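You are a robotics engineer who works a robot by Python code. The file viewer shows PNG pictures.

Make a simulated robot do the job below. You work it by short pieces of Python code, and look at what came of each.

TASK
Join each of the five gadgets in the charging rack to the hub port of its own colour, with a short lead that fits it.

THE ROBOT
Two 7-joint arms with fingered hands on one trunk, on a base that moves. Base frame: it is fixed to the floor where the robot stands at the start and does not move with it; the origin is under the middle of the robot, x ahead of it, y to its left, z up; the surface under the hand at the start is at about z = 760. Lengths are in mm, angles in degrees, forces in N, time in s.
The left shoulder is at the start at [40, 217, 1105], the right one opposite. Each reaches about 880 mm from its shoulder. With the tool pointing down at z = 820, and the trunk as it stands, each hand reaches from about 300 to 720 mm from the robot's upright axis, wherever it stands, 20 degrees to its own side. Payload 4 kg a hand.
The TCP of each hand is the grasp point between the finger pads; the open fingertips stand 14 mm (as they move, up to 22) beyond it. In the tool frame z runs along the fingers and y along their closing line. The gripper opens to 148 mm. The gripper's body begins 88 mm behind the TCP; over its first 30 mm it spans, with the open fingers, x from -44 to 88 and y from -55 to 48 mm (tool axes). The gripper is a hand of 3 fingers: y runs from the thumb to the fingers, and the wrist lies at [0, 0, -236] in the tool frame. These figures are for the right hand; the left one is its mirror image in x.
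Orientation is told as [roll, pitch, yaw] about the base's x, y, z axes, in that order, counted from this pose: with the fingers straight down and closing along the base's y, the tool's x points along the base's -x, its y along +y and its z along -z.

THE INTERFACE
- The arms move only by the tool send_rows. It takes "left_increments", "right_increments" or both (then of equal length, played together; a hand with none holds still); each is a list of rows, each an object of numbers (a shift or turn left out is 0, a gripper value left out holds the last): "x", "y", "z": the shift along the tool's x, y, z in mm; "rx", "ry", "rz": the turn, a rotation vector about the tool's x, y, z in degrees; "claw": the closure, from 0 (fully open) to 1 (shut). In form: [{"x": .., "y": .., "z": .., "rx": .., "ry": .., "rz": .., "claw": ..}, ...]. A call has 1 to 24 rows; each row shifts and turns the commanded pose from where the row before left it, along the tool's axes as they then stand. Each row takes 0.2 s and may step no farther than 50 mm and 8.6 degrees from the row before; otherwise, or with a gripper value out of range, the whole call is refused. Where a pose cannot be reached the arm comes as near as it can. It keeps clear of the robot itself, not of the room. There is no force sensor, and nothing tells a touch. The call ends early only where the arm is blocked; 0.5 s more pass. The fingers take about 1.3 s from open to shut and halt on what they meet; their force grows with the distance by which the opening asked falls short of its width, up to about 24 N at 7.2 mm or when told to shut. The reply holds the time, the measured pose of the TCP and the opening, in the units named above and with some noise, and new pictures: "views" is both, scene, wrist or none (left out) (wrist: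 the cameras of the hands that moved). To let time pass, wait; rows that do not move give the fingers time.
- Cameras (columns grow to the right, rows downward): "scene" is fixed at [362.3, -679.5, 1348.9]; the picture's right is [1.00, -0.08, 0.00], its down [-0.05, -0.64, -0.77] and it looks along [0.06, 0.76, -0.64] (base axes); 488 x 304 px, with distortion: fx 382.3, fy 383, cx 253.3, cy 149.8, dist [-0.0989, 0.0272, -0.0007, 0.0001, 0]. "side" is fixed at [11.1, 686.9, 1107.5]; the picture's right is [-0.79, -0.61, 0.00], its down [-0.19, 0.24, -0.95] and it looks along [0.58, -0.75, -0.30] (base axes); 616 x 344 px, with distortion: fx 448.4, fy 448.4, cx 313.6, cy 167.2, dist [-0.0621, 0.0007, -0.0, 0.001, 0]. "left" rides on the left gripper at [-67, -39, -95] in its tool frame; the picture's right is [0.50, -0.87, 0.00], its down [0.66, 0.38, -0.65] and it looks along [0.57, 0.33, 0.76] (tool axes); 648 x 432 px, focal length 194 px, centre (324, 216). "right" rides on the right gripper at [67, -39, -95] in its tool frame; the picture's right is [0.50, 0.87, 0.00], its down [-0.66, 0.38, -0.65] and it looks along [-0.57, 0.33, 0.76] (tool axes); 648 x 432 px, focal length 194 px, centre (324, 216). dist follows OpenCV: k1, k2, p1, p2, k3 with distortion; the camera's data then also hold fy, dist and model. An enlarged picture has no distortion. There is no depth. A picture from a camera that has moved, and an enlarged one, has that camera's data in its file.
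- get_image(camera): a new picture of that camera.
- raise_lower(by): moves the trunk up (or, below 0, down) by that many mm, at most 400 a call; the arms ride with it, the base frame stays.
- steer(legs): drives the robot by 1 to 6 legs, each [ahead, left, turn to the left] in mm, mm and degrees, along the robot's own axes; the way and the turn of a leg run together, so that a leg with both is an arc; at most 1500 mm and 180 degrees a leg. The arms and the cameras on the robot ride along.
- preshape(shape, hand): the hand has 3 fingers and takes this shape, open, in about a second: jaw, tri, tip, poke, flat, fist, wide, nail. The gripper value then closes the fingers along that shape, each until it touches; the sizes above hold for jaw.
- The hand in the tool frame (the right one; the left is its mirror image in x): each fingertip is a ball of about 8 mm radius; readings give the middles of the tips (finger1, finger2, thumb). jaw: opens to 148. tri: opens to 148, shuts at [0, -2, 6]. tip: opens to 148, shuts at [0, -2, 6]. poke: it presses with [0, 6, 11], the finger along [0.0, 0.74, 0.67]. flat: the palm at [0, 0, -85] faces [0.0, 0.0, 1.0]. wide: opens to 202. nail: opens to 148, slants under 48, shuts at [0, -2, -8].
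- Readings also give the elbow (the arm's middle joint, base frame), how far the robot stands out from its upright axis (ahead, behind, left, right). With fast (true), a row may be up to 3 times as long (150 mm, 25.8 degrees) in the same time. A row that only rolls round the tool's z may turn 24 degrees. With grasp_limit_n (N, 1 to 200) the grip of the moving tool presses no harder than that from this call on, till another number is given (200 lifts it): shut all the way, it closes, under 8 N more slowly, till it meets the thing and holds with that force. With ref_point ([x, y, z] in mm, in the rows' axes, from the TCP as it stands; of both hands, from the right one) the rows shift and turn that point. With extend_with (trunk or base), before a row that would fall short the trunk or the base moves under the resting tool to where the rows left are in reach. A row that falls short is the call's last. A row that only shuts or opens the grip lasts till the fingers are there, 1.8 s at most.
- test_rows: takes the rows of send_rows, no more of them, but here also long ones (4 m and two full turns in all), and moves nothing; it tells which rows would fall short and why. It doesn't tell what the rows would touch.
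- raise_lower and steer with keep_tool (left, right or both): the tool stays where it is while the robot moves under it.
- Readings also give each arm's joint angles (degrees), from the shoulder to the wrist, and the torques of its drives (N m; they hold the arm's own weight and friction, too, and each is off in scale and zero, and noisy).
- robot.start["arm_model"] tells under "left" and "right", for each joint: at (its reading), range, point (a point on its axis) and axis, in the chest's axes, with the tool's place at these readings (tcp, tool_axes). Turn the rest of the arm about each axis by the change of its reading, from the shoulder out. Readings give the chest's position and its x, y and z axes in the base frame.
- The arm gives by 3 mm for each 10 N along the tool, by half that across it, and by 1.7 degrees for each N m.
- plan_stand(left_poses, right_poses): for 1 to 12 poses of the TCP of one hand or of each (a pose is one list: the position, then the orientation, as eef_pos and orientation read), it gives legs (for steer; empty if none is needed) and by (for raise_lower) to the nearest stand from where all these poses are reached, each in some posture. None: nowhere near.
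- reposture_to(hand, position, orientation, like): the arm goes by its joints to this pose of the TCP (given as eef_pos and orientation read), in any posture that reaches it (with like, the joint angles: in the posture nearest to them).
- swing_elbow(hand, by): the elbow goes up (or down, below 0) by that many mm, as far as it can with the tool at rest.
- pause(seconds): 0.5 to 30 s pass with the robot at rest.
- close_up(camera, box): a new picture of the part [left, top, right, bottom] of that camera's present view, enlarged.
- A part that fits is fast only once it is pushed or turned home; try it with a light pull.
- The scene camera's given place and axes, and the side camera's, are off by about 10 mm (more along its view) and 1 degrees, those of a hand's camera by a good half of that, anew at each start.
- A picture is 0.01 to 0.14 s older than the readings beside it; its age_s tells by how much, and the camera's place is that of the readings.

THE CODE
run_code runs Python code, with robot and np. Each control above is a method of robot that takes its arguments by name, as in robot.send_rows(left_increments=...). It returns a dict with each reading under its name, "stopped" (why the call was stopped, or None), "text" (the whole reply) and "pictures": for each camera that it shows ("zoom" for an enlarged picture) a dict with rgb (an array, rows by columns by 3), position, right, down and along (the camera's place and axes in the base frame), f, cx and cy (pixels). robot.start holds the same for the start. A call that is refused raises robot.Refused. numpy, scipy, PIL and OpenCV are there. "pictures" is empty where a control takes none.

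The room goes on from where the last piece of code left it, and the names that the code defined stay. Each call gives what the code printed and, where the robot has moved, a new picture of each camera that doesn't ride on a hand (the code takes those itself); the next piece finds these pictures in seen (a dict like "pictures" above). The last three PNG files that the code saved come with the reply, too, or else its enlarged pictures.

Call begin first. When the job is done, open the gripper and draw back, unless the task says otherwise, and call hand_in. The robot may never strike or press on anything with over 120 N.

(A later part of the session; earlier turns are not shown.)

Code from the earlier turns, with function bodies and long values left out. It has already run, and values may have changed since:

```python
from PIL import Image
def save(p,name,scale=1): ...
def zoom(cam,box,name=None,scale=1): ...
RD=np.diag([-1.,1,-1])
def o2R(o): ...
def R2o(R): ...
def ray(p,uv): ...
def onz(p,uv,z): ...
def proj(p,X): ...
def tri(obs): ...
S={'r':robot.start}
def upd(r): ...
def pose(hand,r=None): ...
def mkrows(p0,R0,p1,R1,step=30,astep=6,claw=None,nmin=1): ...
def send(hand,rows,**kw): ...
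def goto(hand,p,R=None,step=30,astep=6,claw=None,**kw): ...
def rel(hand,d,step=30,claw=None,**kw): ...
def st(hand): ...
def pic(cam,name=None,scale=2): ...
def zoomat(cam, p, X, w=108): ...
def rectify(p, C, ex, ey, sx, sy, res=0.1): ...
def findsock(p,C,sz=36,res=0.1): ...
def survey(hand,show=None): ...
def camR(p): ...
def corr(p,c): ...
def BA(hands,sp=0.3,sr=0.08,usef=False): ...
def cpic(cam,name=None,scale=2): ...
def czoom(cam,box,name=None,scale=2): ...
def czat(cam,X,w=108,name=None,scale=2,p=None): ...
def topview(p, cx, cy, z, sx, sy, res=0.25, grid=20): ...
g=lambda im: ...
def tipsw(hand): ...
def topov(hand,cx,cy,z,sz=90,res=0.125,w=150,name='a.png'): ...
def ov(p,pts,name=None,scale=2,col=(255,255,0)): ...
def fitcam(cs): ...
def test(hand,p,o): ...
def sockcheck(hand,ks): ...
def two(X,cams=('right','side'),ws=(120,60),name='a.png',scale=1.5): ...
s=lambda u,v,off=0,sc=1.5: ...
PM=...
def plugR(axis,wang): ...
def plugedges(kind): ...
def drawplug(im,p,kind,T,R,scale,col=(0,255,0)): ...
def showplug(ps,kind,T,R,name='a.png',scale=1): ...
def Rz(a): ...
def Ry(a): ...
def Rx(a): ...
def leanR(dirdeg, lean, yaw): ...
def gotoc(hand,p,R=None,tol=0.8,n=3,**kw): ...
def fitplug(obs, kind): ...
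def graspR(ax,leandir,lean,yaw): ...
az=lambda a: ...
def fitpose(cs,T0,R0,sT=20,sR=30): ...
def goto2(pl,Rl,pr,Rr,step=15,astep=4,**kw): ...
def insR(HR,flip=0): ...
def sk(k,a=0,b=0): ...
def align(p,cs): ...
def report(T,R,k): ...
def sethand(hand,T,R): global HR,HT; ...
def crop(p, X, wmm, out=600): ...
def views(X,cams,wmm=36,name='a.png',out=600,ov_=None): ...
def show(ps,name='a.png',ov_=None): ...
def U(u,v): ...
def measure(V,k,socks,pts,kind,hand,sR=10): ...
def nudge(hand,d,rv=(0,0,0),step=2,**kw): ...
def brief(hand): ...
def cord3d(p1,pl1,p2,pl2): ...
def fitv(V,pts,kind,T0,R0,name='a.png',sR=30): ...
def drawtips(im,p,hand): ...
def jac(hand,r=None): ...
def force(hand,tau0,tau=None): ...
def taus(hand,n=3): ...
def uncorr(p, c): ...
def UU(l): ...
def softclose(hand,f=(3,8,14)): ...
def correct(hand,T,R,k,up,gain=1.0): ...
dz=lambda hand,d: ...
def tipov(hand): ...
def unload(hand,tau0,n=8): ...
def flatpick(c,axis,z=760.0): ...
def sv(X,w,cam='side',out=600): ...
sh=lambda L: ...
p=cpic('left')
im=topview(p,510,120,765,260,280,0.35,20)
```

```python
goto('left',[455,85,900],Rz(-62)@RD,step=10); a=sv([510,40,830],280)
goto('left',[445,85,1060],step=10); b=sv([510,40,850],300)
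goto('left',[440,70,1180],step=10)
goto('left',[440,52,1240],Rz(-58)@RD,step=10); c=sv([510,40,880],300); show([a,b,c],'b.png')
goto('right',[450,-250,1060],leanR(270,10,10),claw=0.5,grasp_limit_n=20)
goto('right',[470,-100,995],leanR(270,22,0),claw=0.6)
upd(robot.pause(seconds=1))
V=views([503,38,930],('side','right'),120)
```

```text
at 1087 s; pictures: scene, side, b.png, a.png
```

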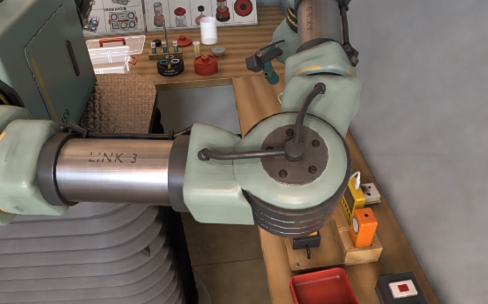

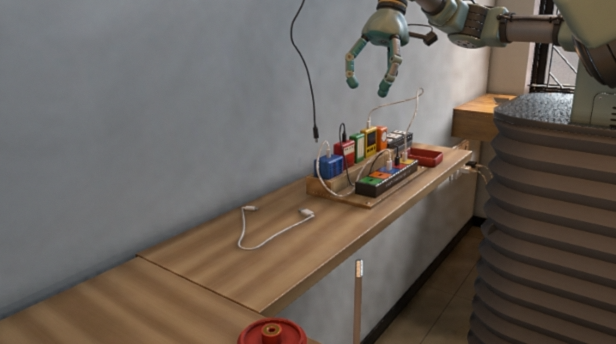

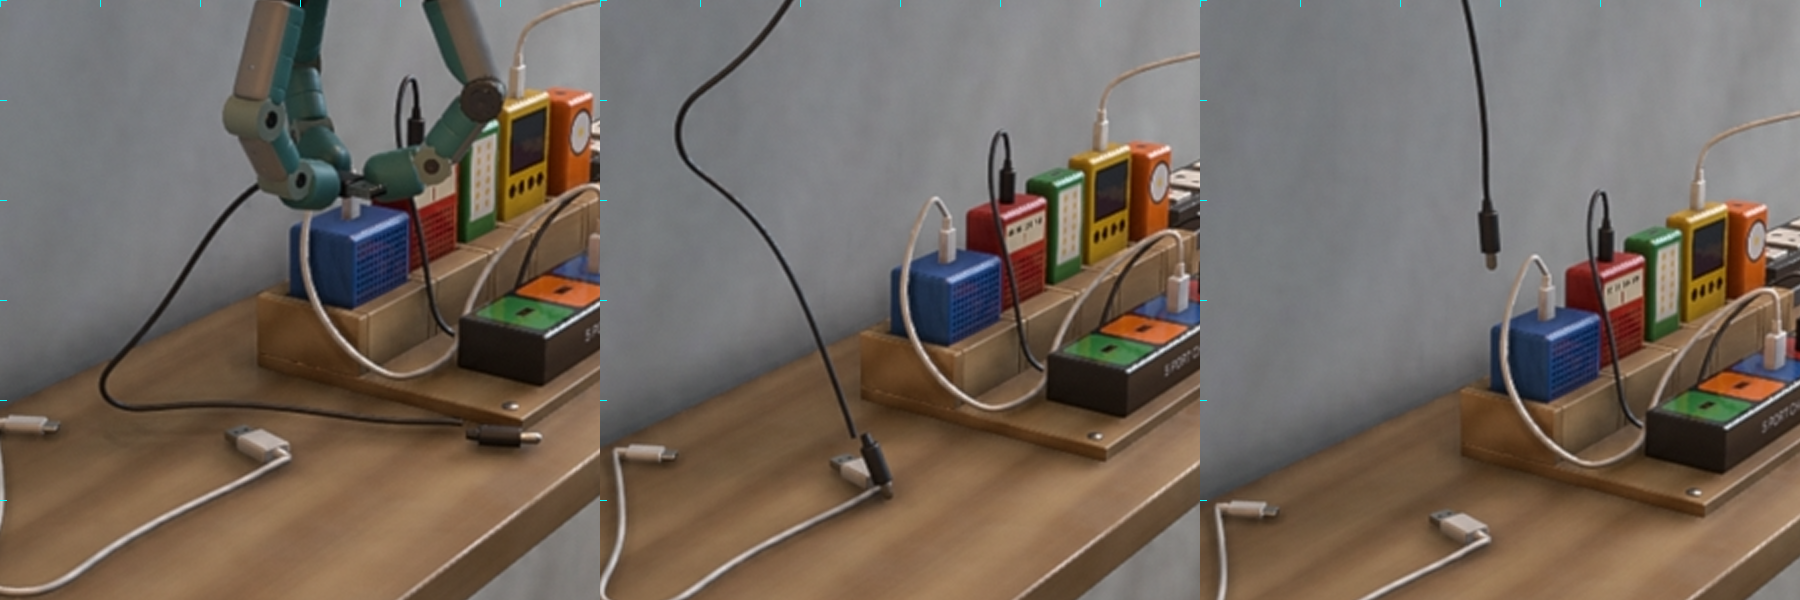

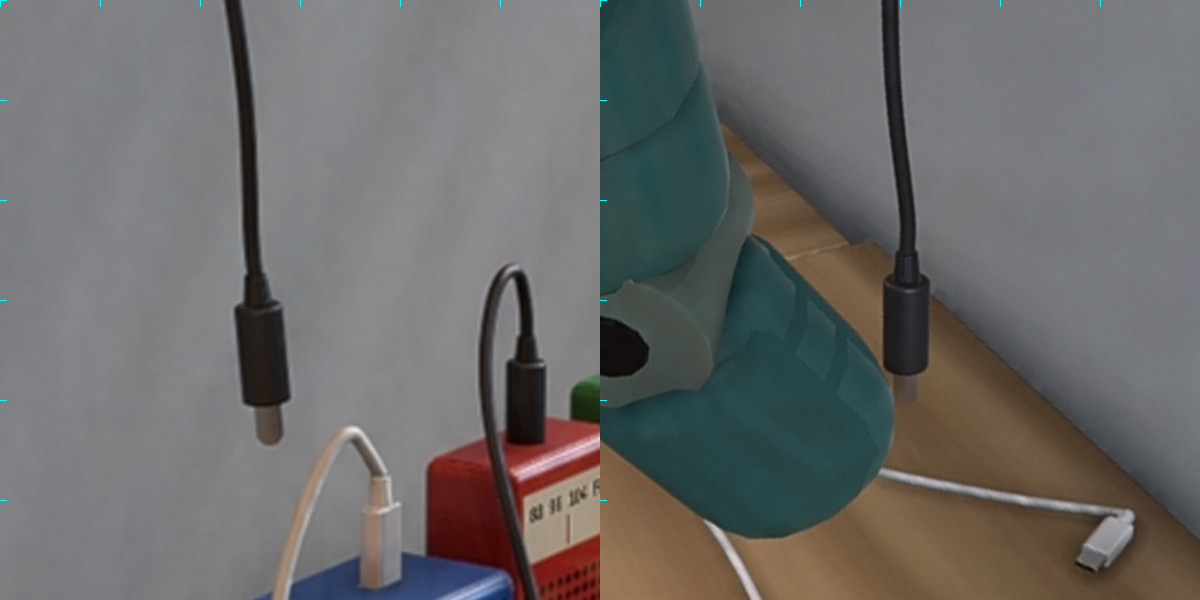

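```python
t,r1=tri([(V[0],U(271,444)),(V[1],U(906,402))]); e,r2=tri([(V[0],U(256,275)),(V[1],U(907,252))])
ax=(t-e)/np.linalg.norm(t-e); print(t,r1,e,r2,np.linalg.norm(e-t),ax)
Rg=leanR(270,20,0); ball=t-19.5*ax; pg=ball-6*Rg[:,2]
goto('right',pg+[0,-70,15],Rg,step=15,claw=0.62)
gotoc('right',pg,Rg,step=8)
send('right',[{'claw':0.72}]); upd(robot.pause(seconds=0.5))
print(pose('right')[0],pg,S['r']['right_joint angles'],S['r']['right_shape'])
V=views(ball,('side','right'),80,ov_=tipov('right'))
```

```text
[506.67  42.98 900.81] [0.15 0.15] [508.16  45.76 935.86] [0.07 0.07] 35.186727307674936 [-0.04 -0.08 -1.  ]
[506.3  41.1 925.3] [507.5   42.47 925.87] [86.0, -7.4, -73.8, 68.2, -126.4, 101.8, 132.4] tip
at 1093 s; pictures: scene, side, a.png
```

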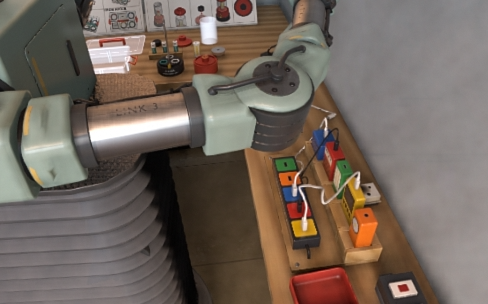

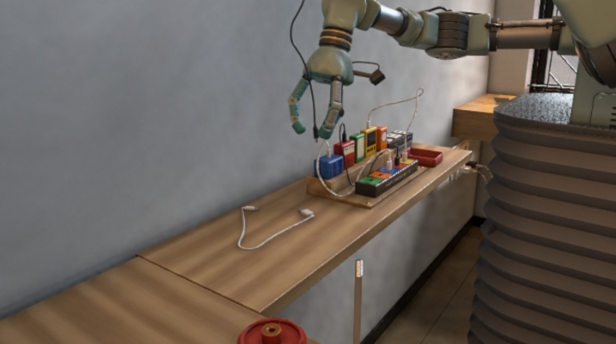

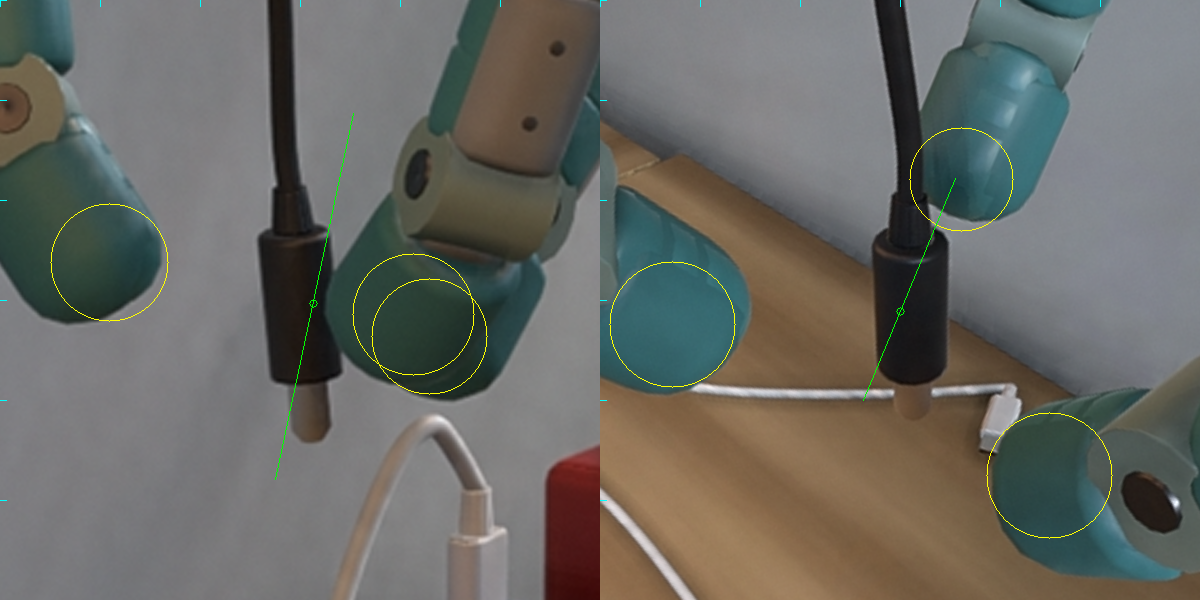

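```python
def stageclose(hand,c1=0.93,c2=0.97,f=(8,14)):
    send(hand,[{'claw':0.75},{'claw':0.78},{'claw':0.81},{'claw':0.85}]); upd(robot.pause(seconds=0.7))
    send(hand,[{'claw':c1}],grasp_limit_n=3); upd(robot.pause(seconds=0.5)); print(S['r'][hand+'_gripper_width'],S['r'][hand+'_fingertips'])
    for ff in f:
        send(hand,[{'claw':c2},{},{}],grasp_limit_n=ff); print(S['r'][hand+'_gripper_width'],S['r'][hand+'_fingertips'])
rel('right',[1.5,-0.3,1.5])
stageclose('right',0.95,0.98)
V=views(ball,('side','right'),60,ov_=tipov('right'))
```

```text
7.8 [[10.1, 6.9, 5.6], [-10.4, 6.6, 6.0], [-0.2, -10.7, 5.2]]
2.8 [[6.8, 4.7, 7.0], [-7.9, 5.1, 6.0], [-0.8, -8.8, 6.3]]
2.8 [[6.8, 4.7, 7.0], [-7.9, 5.1, 6.0], [-0.8, -8.8, 6.3]]
at 1101 s; pictures: scene, side, a.png
```

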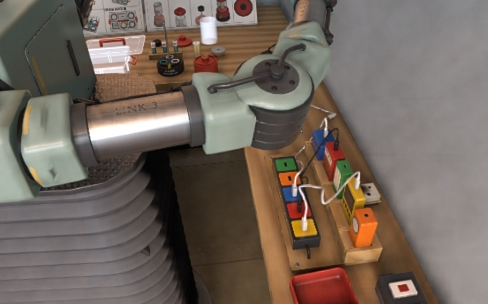

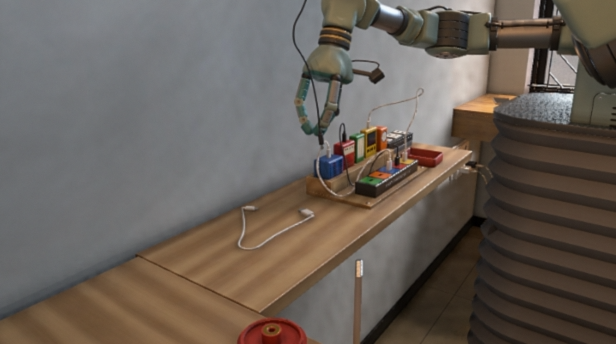

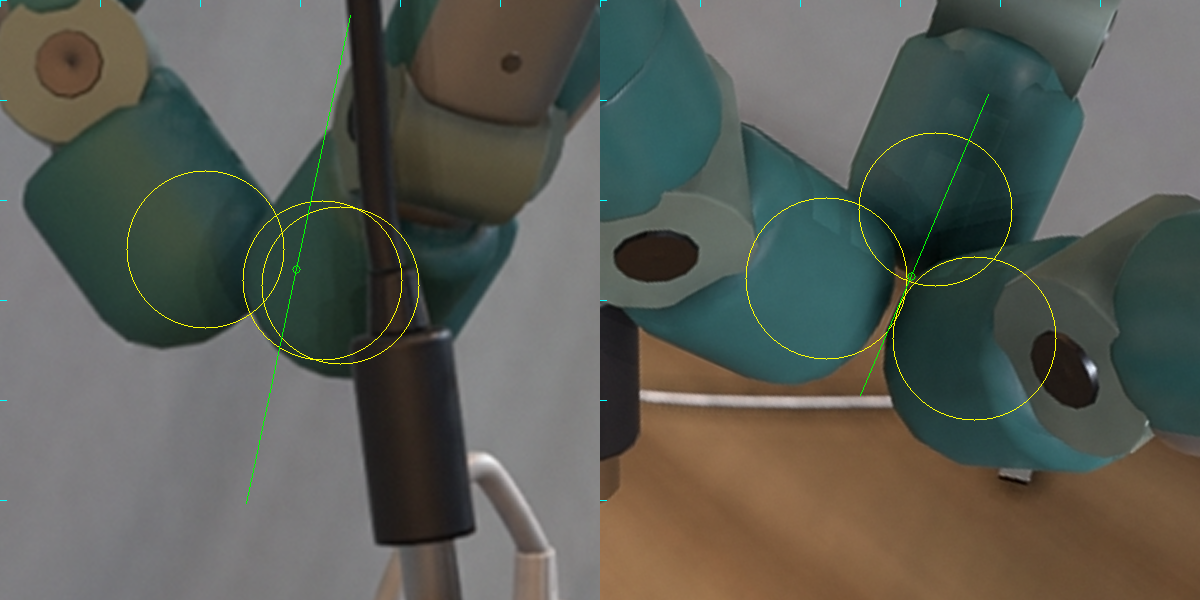

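```python
send('right',[{'claw':0.8},{'claw':0.7},{'claw':0.62},{}],grasp_limit_n=15); upd(robot.pause(seconds=3))
V=views(ball,('side','right'),90,ov_=tipov('right'))
V2=views([505,45,1030],('side','left'),280,name='b.png')
```

```text
at 1107 s; pictures: scene, side, a.png, b.png
```

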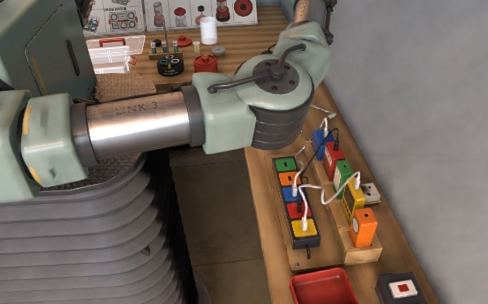

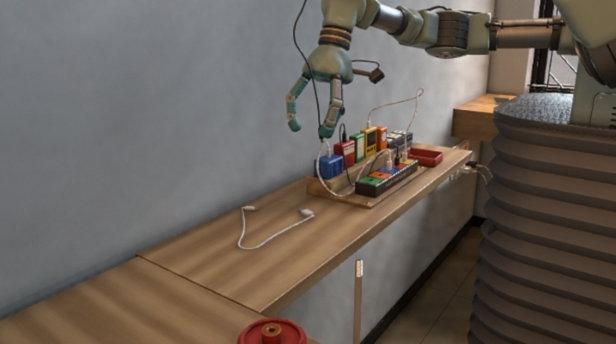

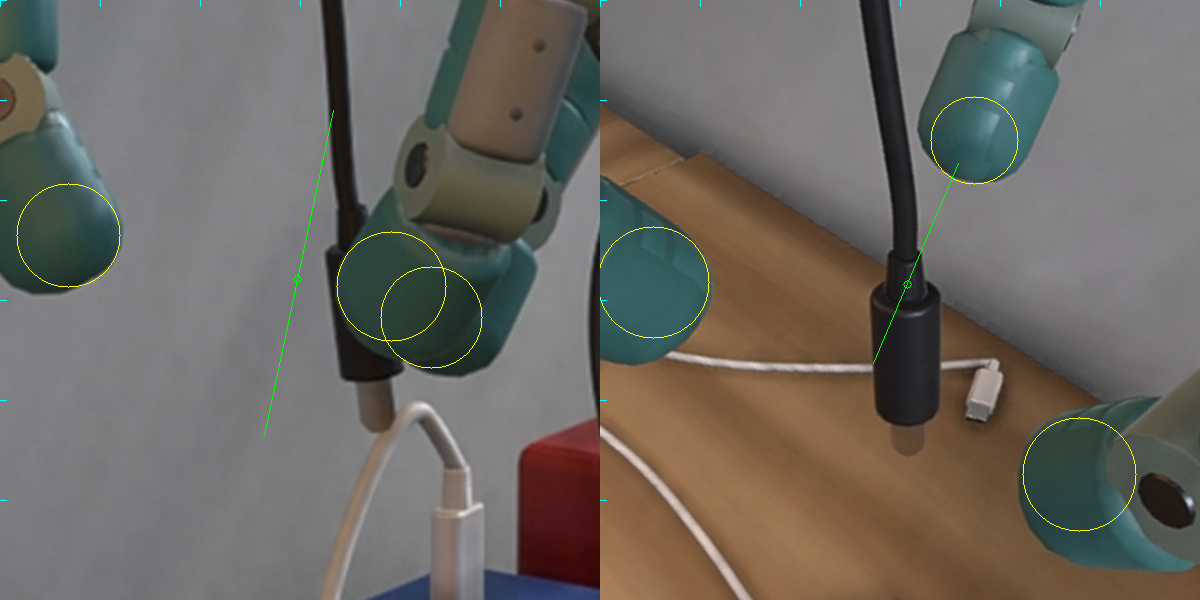

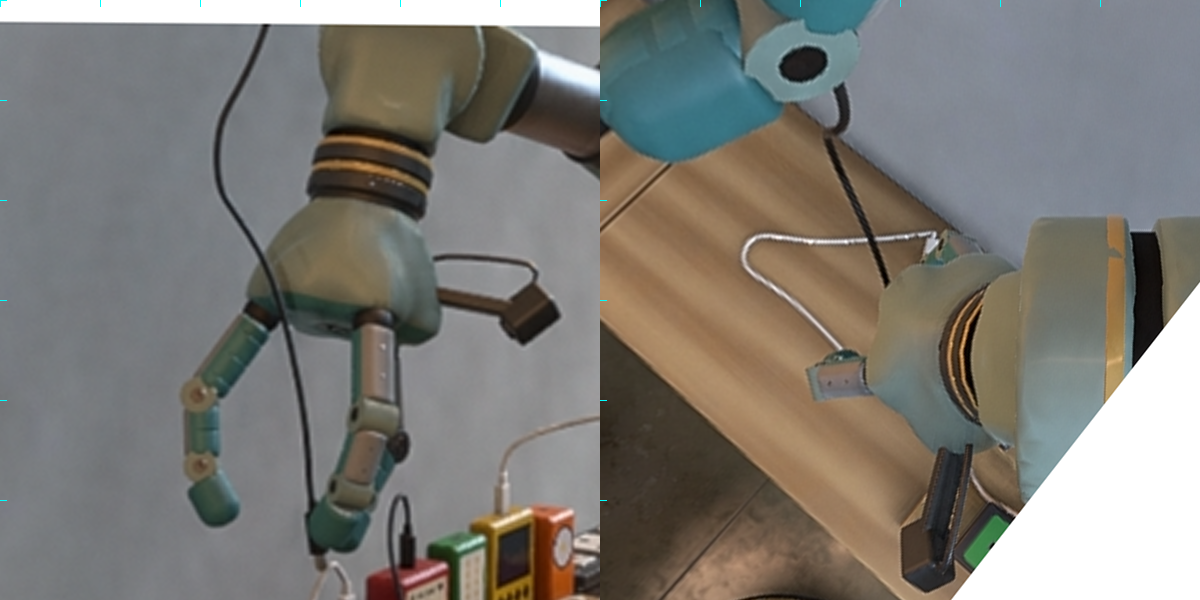

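```python
t,r1=tri([(V[0],U(377,432)),(V[1],U(908,455))]); e,r2=tri([(V[0],U(350,207)),(V[1],U(906,253))])
ax=(t-e)/np.linalg.norm(t-e); print(t,r1,e,r2,np.linalg.norm(e-t),ax)
C=cord3d(V[0],[(345,150),(337,60)],V[1],[U(906,253),U(895,130),U(875,0)])
Rg=leanR(270,16,0); ball=t-19.0*ax+[0,0.8,0]; pg=ball-6*Rg[:,2]
gotoc('right',pg,Rg,step=4,astep=2)
send('right',[{'claw':0.74}]); upd(robot.pause(seconds=1.0))
V=views(ball,('side','right'),70,ov_=tipov('right'))
```

```text
[500.29  34.73 898.86] [0.02 0.02] [502.95  38.48 934.33] [0.32 0.32] 35.77301147554933 [-0.07 -0.1  -0.99]
[345 150] [502.99  39.44 943.03] 0.1
[337  60] [502.92  41.49 956.98] 0.0
at 1112 s; pictures: scene, side, a.png
```

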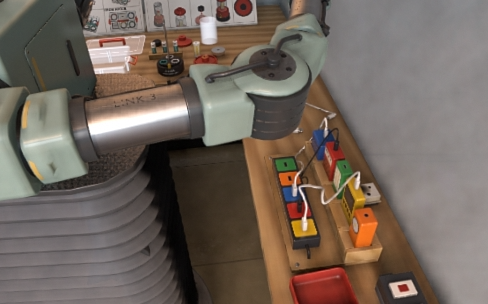

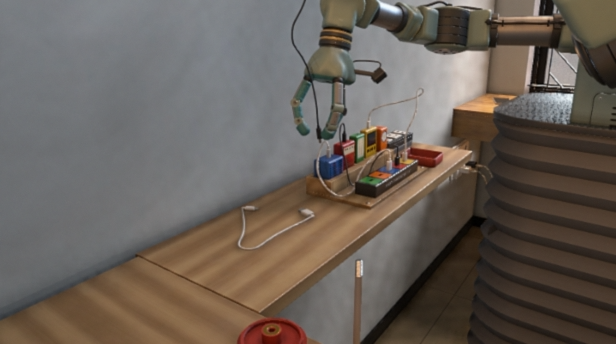

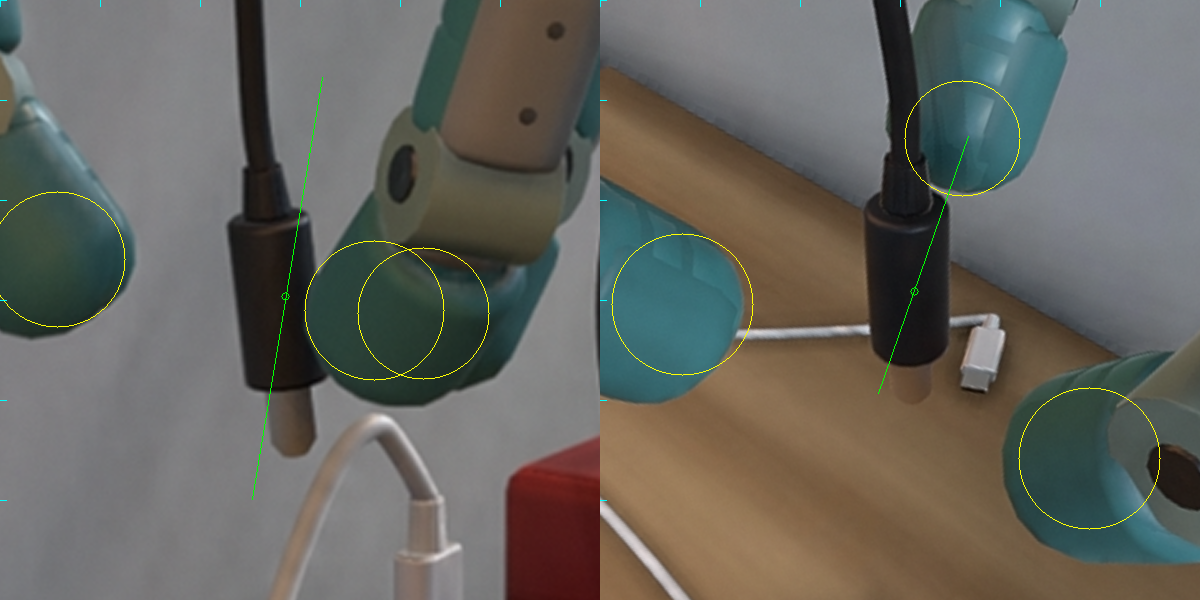

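```python
rel('right',[0.6,1.3,0])
softclose('right',(3,))
V=views(ball,('side','right'),60,ov_=tipov('right'))
```

```text
0.0 [[7.5, 4.1, 6.1], [-8.7, 2.9, 5.8], [-0.2, -2.6, 5.0]]
at 1118 s; pictures: scene, side, a.png
```

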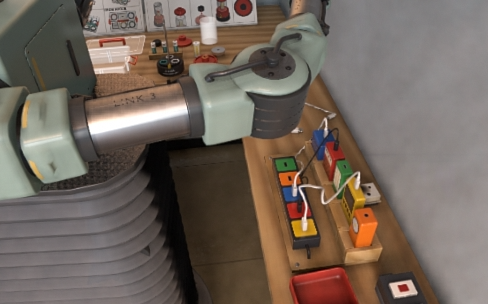

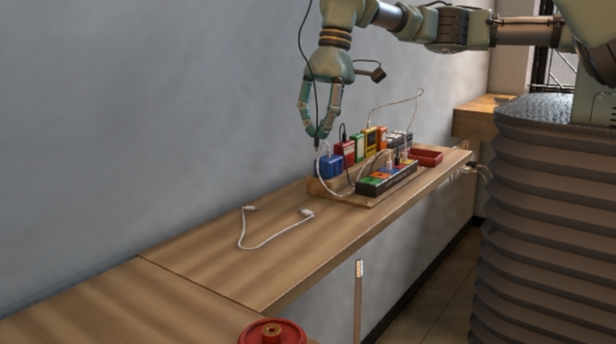

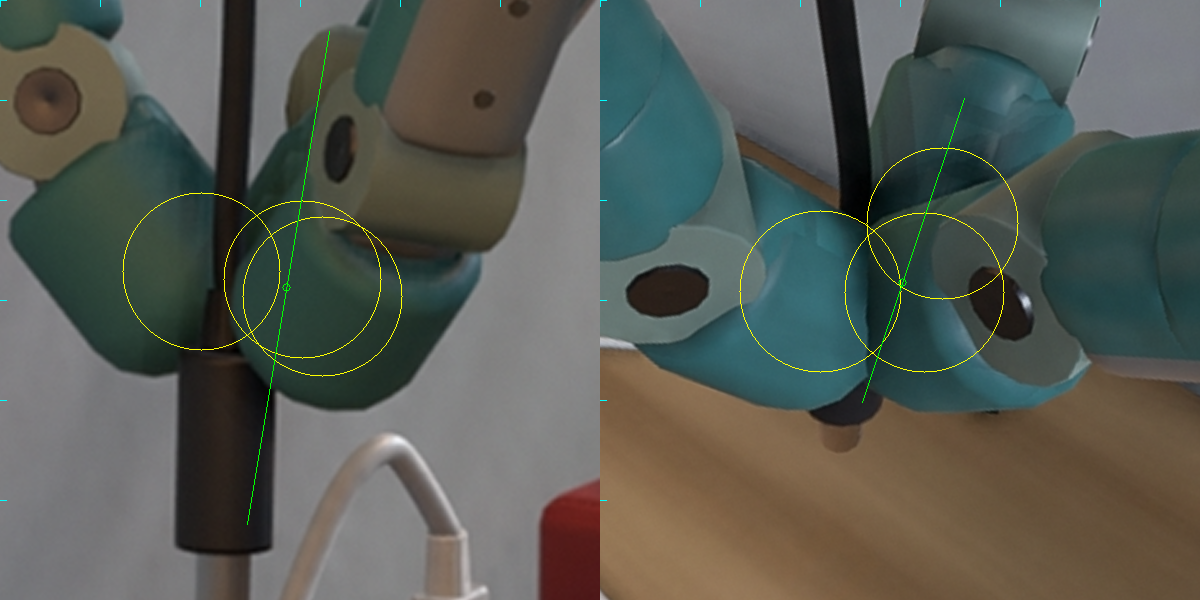

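```python
import inspect
print(pose('right'), pose('left'))
print(S.keys())
```

```text
(array([502.8,  36.6, 924.7]), array([[-1.  ,  0.01,  0.  ],
       [ 0.01,  0.96,  0.27],
       [ 0.  ,  0.27, -0.96]])) (array([ 440.7,   54.9, 1240.8]), array([[-0.53,  0.85, -0.  ],
       [ 0.85,  0.53, -0.  ],
       [-0.  , -0.01, -1.  ]]))
dict_keys(['r'])
at 1118 s; pictures: none, as the robot has not moved
```

```python
send('right',[{'claw':0.9},{'claw':0.8},{'claw':0.7},{'claw':0.62},{}],grasp_limit_n=3)
upd(robot.pause(seconds=3))
print(pose('right')[0],tipsw('right'),S['r']['right_gripper_width'])
V=views([500,36,915],['right','side','scene'],wmm=90,ov_=tipov('right'))
```

```text
[502.8  36.7 924.7] [[471.4   55.28 923.88]
 [533.2   55.8  924.23]
 [502.33   3.43 908.95]] 54.1
at 1124 s; pictures: scene, side, a.png
```

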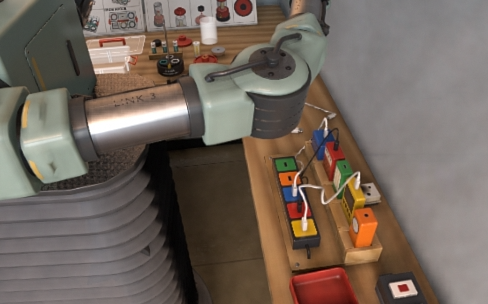

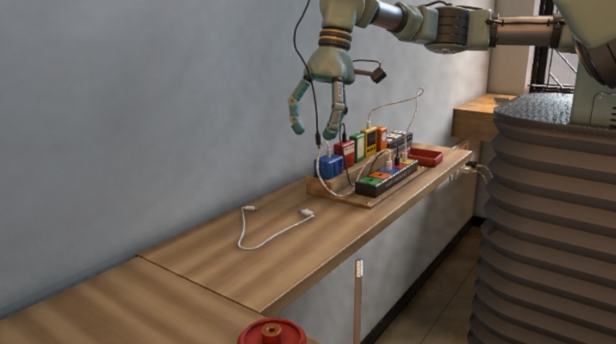

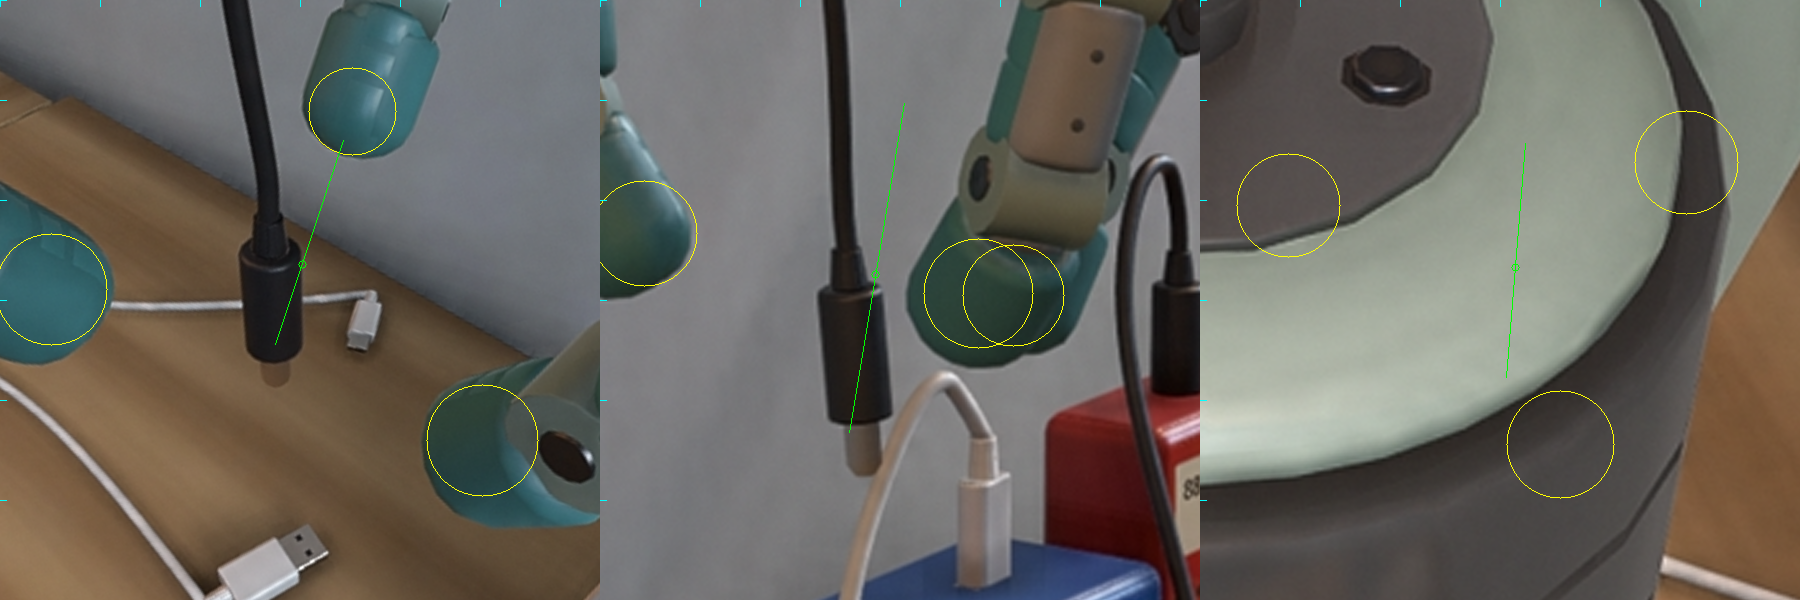

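```python
for a,b in [((276,381),(865,474)),((268,254),(851,288)),((268,217),(847,250))]:
    print(tri([(V[0],U(*a)),(V[1],U(*b))]))
print(PM['B'])
print(S['r']['left_gripper_width'],tipsw('left'))
Vl=views(pose('left')[0],['left'],wmm=110,name='b.png',ov_=tipov('left'))
```

```text
(array([501.13,  43.04, 889.19]), array([0.16, 0.16]))
(array([502.12,  44.85, 917.94]), array([0.43, 0.43]))
(array([502.76,  45.41, 924.06]), array([0.04, 0.04]))
{'bw': 9.5, 'bt': 9.5, 'bl': 20, 'mw': 5.3, 'mt': 5.3, 'ml': 8.6, 'rl': 6}
17.3 [[ 455.01   47.35 1247.88]
 [ 440.36   71.56 1248.53]
 [ 426.16   46.54 1248.69]]
at 1124 s; pictures: b.png
```

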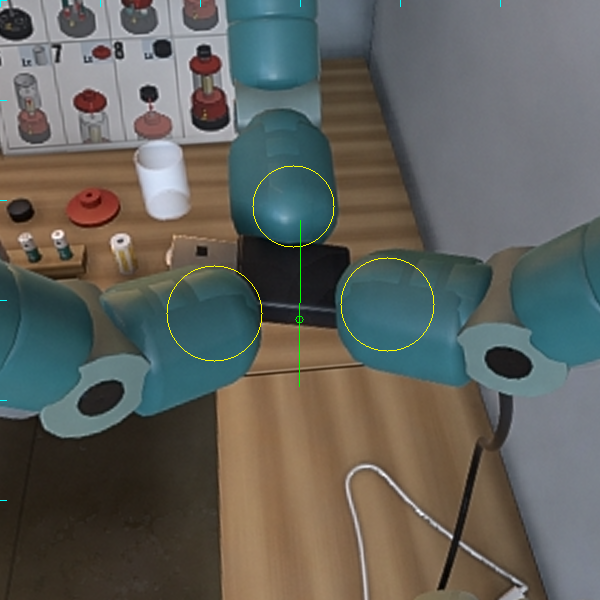

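```python
R=leanR(270,16,0); c=np.array([501.8,44.2,907.5])
gotoc('right',c-6*R[:,2],R,step=4); 
send('right',[{'claw':0.68},{'claw':0.72},{'claw':0.76}]); upd(robot.pause(seconds=2))
print(pose('right')[0],tipsw('right').mean(0))
V=views(c,['right','side'],wmm=70,ov_=tipov('right'))
W=sv([495,45,1000],300); show([W],'b.png')
```

```text
[501.8  43.1 912.8] [501.68  44.46 907.26]
at 1131 s; pictures: scene, side, a.png, b.png
```

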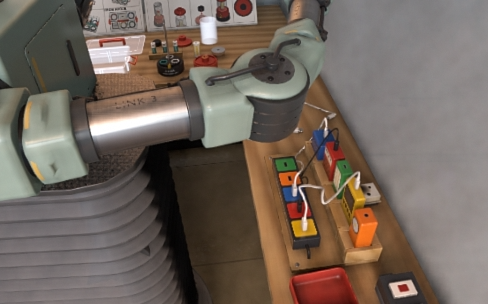

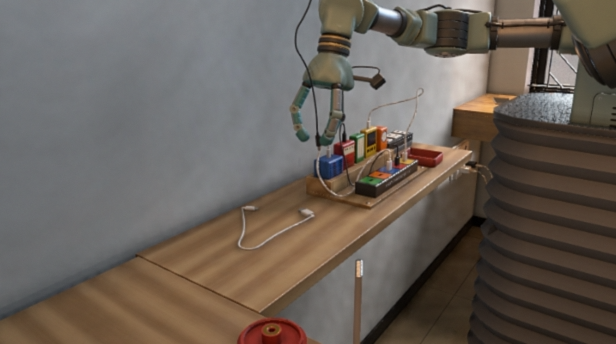

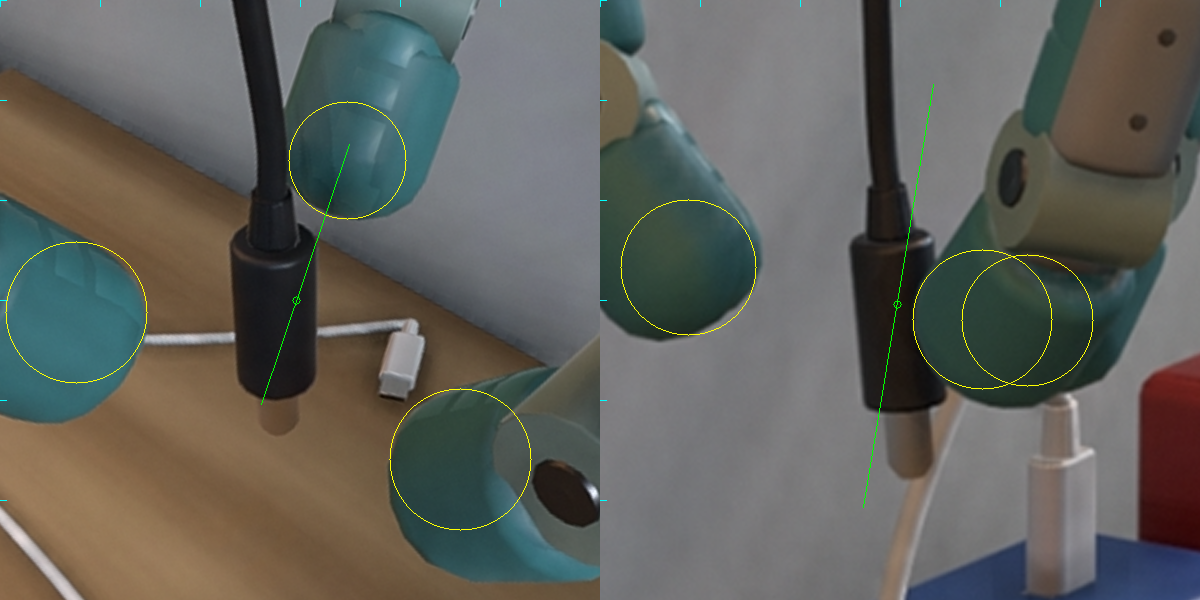

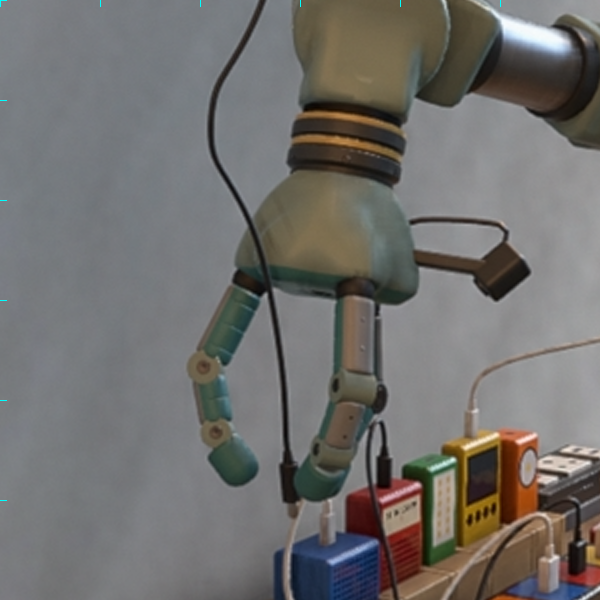

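```python
a=tri([(V[0],U(279,428)),(V[1],U(910,474))]); b=tri([(V[0],U(273,238)),(V[1],U(892,237))]); print(a,b)
ax=(a[0]-b[0]); ax/=np.linalg.norm(ax); c=a[0]-ax*19; print(c,ax,tipsw('right').mean(0))
gotoc('right',c-6*R[:,2],R,step=3,tol=0.6); print(tipsw('right').mean(0))
send('right',[{'claw':0.81},{'claw':0.85},{'claw':0.89}],grasp_limit_n=3); upd(robot.pause(seconds=1))
print(S['r']['right_gripper_width'],S['r']['right_fingertips'])
V=views(c,['right','side'],wmm=60,ov_=tipov('right'))
```

```text
(array([499.16,  45.25, 886.83]), array([0.39, 0.39])) (array([500.59,  47.24, 915.79]), array([0.07, 0.07]))
[500.09  46.55 905.77] [-0.05 -0.07 -1.  ] [501.68  44.46 907.26]
[500.03  46.49 905.97]
16.2 [[14.1, 7.6, 6.4], [-13.9, 8.8, 6.3], [-0.2, -15.8, 6.0]]
at 1138 s; pictures: scene, side, a.png
```

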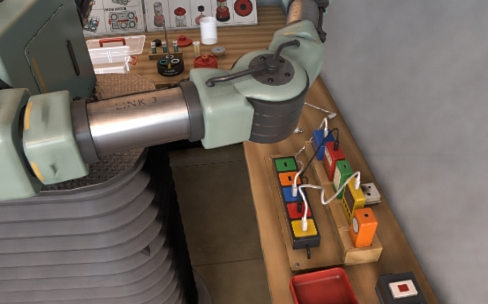

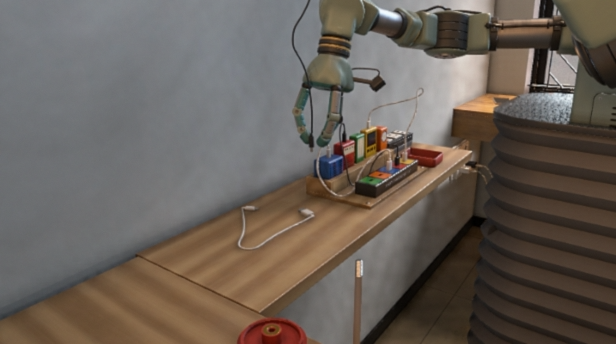

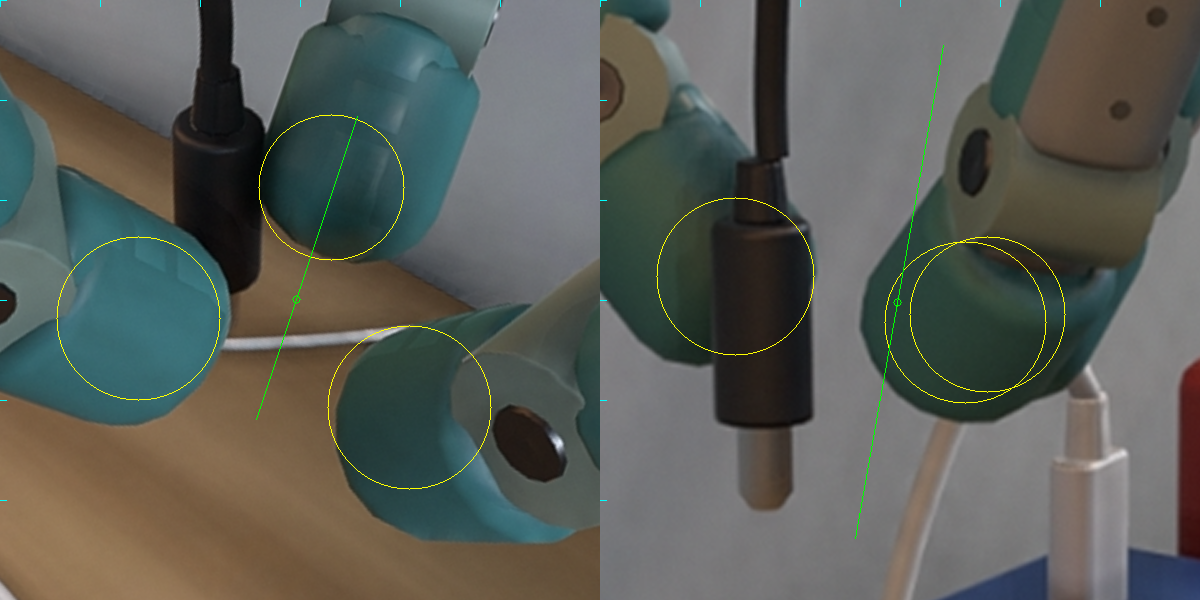

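```python
send('right',[{'claw':0.8},{'claw':0.7},{'claw':0.6},{'claw':0.5}])
goto('right',[500,-20,925],leanR(270,25,0),step=8,astep=3)
upd(robot.pause(seconds=4))
V=views([498,40,980],['right','side'],wmm=240,ov_=tipov('right'))
```

```text
at 1149 s; pictures: scene, side, a.png
```

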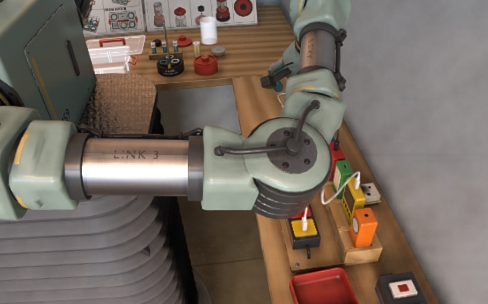

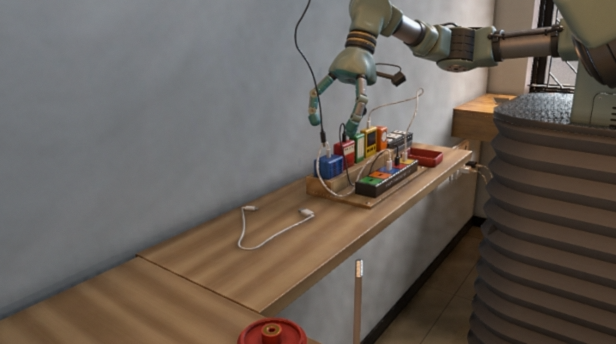

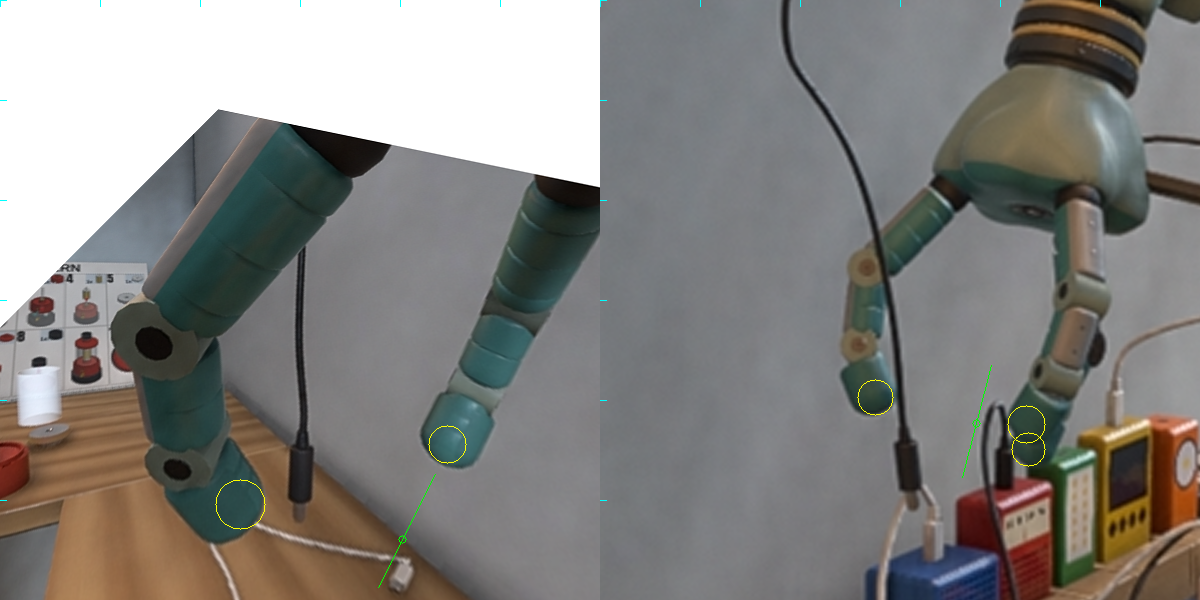

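```python
print(tri([(V[0],U(299,519)),(V[1],U(913,509))]),tri([(V[0],U(301,447)),(V[1],U(906,441))]))
C=cord3d(V[0],[(304,420),(300,380),(299,330),(301,280),(303,250)],V[1],[U(*p) for p in [(903,430),(898,370),(890,310),(878,240),(860,180),(830,115),(795,70),(786,30)]])
V=views([498,36,910],['right','side'],wmm=70,ov_=tipov('right'))
```

```text
(array([495.19,  34.85, 893.09]), array([0.05, 0.05])) (array([497.12,  36.88, 921.46]), array([0.28, 0.28]))
[304 420] [498.75  37.64 931.85] 0.2
[300 380] [498.23  40.48 947.39] 0.0
[299 330] [499.07  43.3  967.4 ] 0.0
[301 280] [501.09  45.71 987.84] 0.1
[303 250] [ 502.75   47.16 1000.69] 0.2
at 1149 s; pictures: a.png
```

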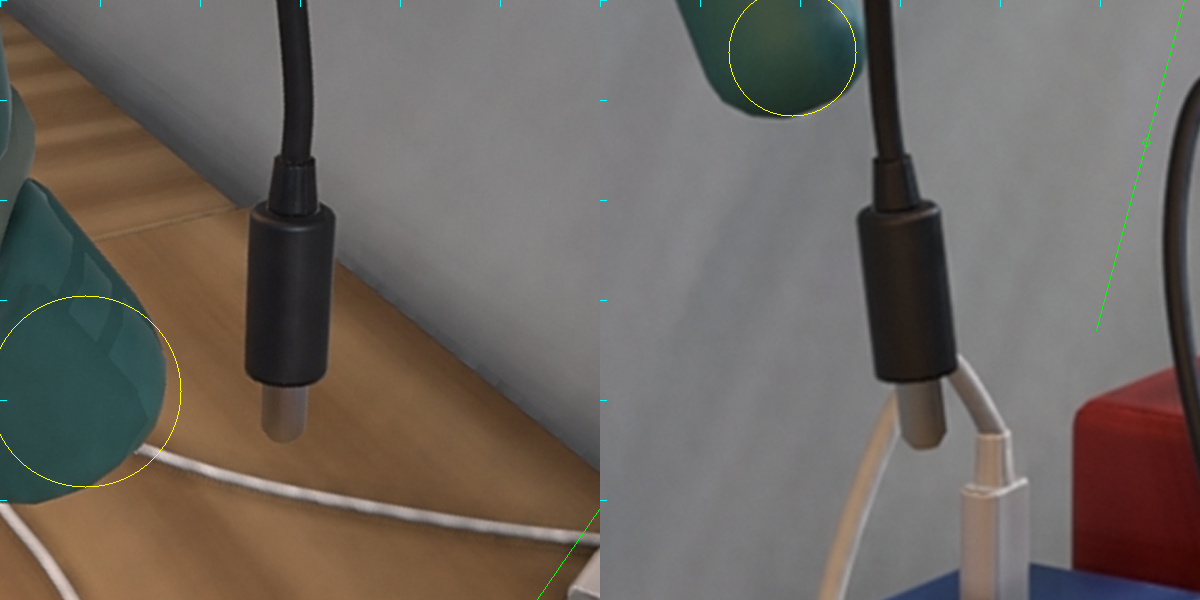

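```python
a=tri([(V[0],U(284,438)),(V[1],U(923,447))]); b=tri([(V[0],U(293,210)),(V[1],U(898,208))]); print(a,b)
ax=(a[0]-b[0]); ax/=np.linalg.norm(ax); c=a[0]-ax*19; print(c,ax)
R=leanR(265,25,0)
goto('right',c-6*R[:,2]+[0,-20,0],R,step=8,claw=0.6)
gotoc('right',c-6*R[:,2],R,step=4,tol=0.6); print(tipsw('right').mean(0))
send('right',[{'claw':0.66},{'claw':0.72},{'claw':0.78},{'claw':0.82},{'claw':0.86}],grasp_limit_n=3); upd(robot.pause(seconds=1.5))
print(S['r']['right_gripper_width'],S['r']['right_fingertips'])
V=views(c,['right','side'],wmm=60,ov_=tipov('right'))
W=sv([495,45,1000],300); show([W],'b.png')
```

```text
(array([495.37,  34.83, 892.26]), array([0.17, 0.17])) (array([497.58,  36.94, 921.27]), array([0.01, 0.01]))
[496.81  36.21 911.16] [-0.08 -0.07 -0.99]
[496.84  36.42 911.5 ]
19.3 [[16.2, 9.3, 5.6], [-16.0, 9.7, 6.2], [0.8, -17.8, 6.0]]
at 1159 s; pictures: scene, side, a.png, b.png
```

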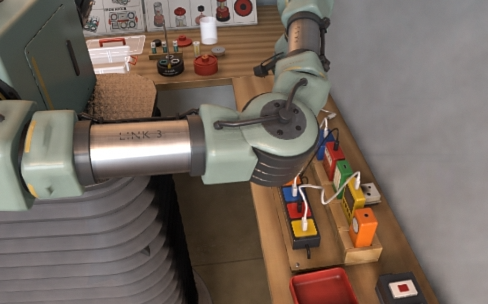

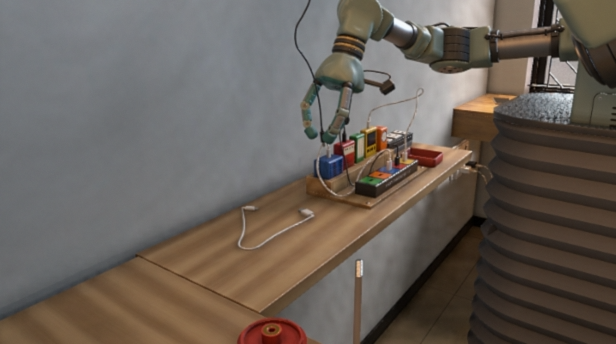

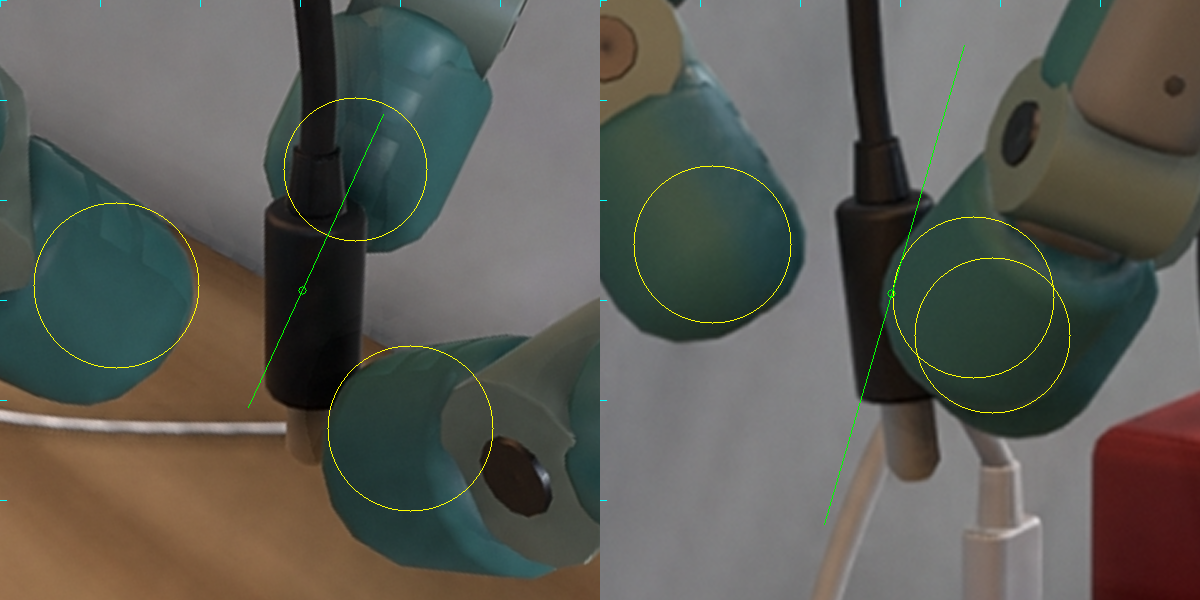

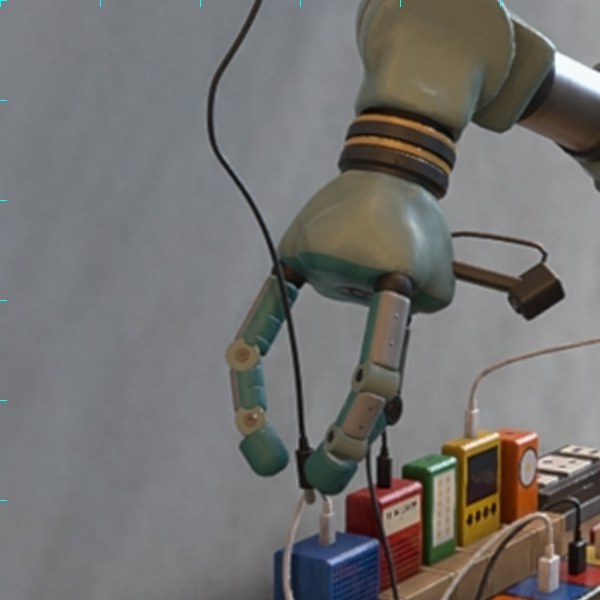

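```python
send('right',[{'claw':0.90},{'claw':0.945}],grasp_limit_n=3); upd(robot.pause(seconds=1.0))
print(S['r']['right_gripper_width'],S['r']['right_fingertips'])
V=views(c,['right','side'],wmm=60,ov_=tipov('right'))
```

```text
8.5 [[11.4, 6.0, 6.1], [-10.1, 4.8, 6.3], [0.9, -11.8, 6.6]]
at 1163 s; pictures: scene, side, a.png
```

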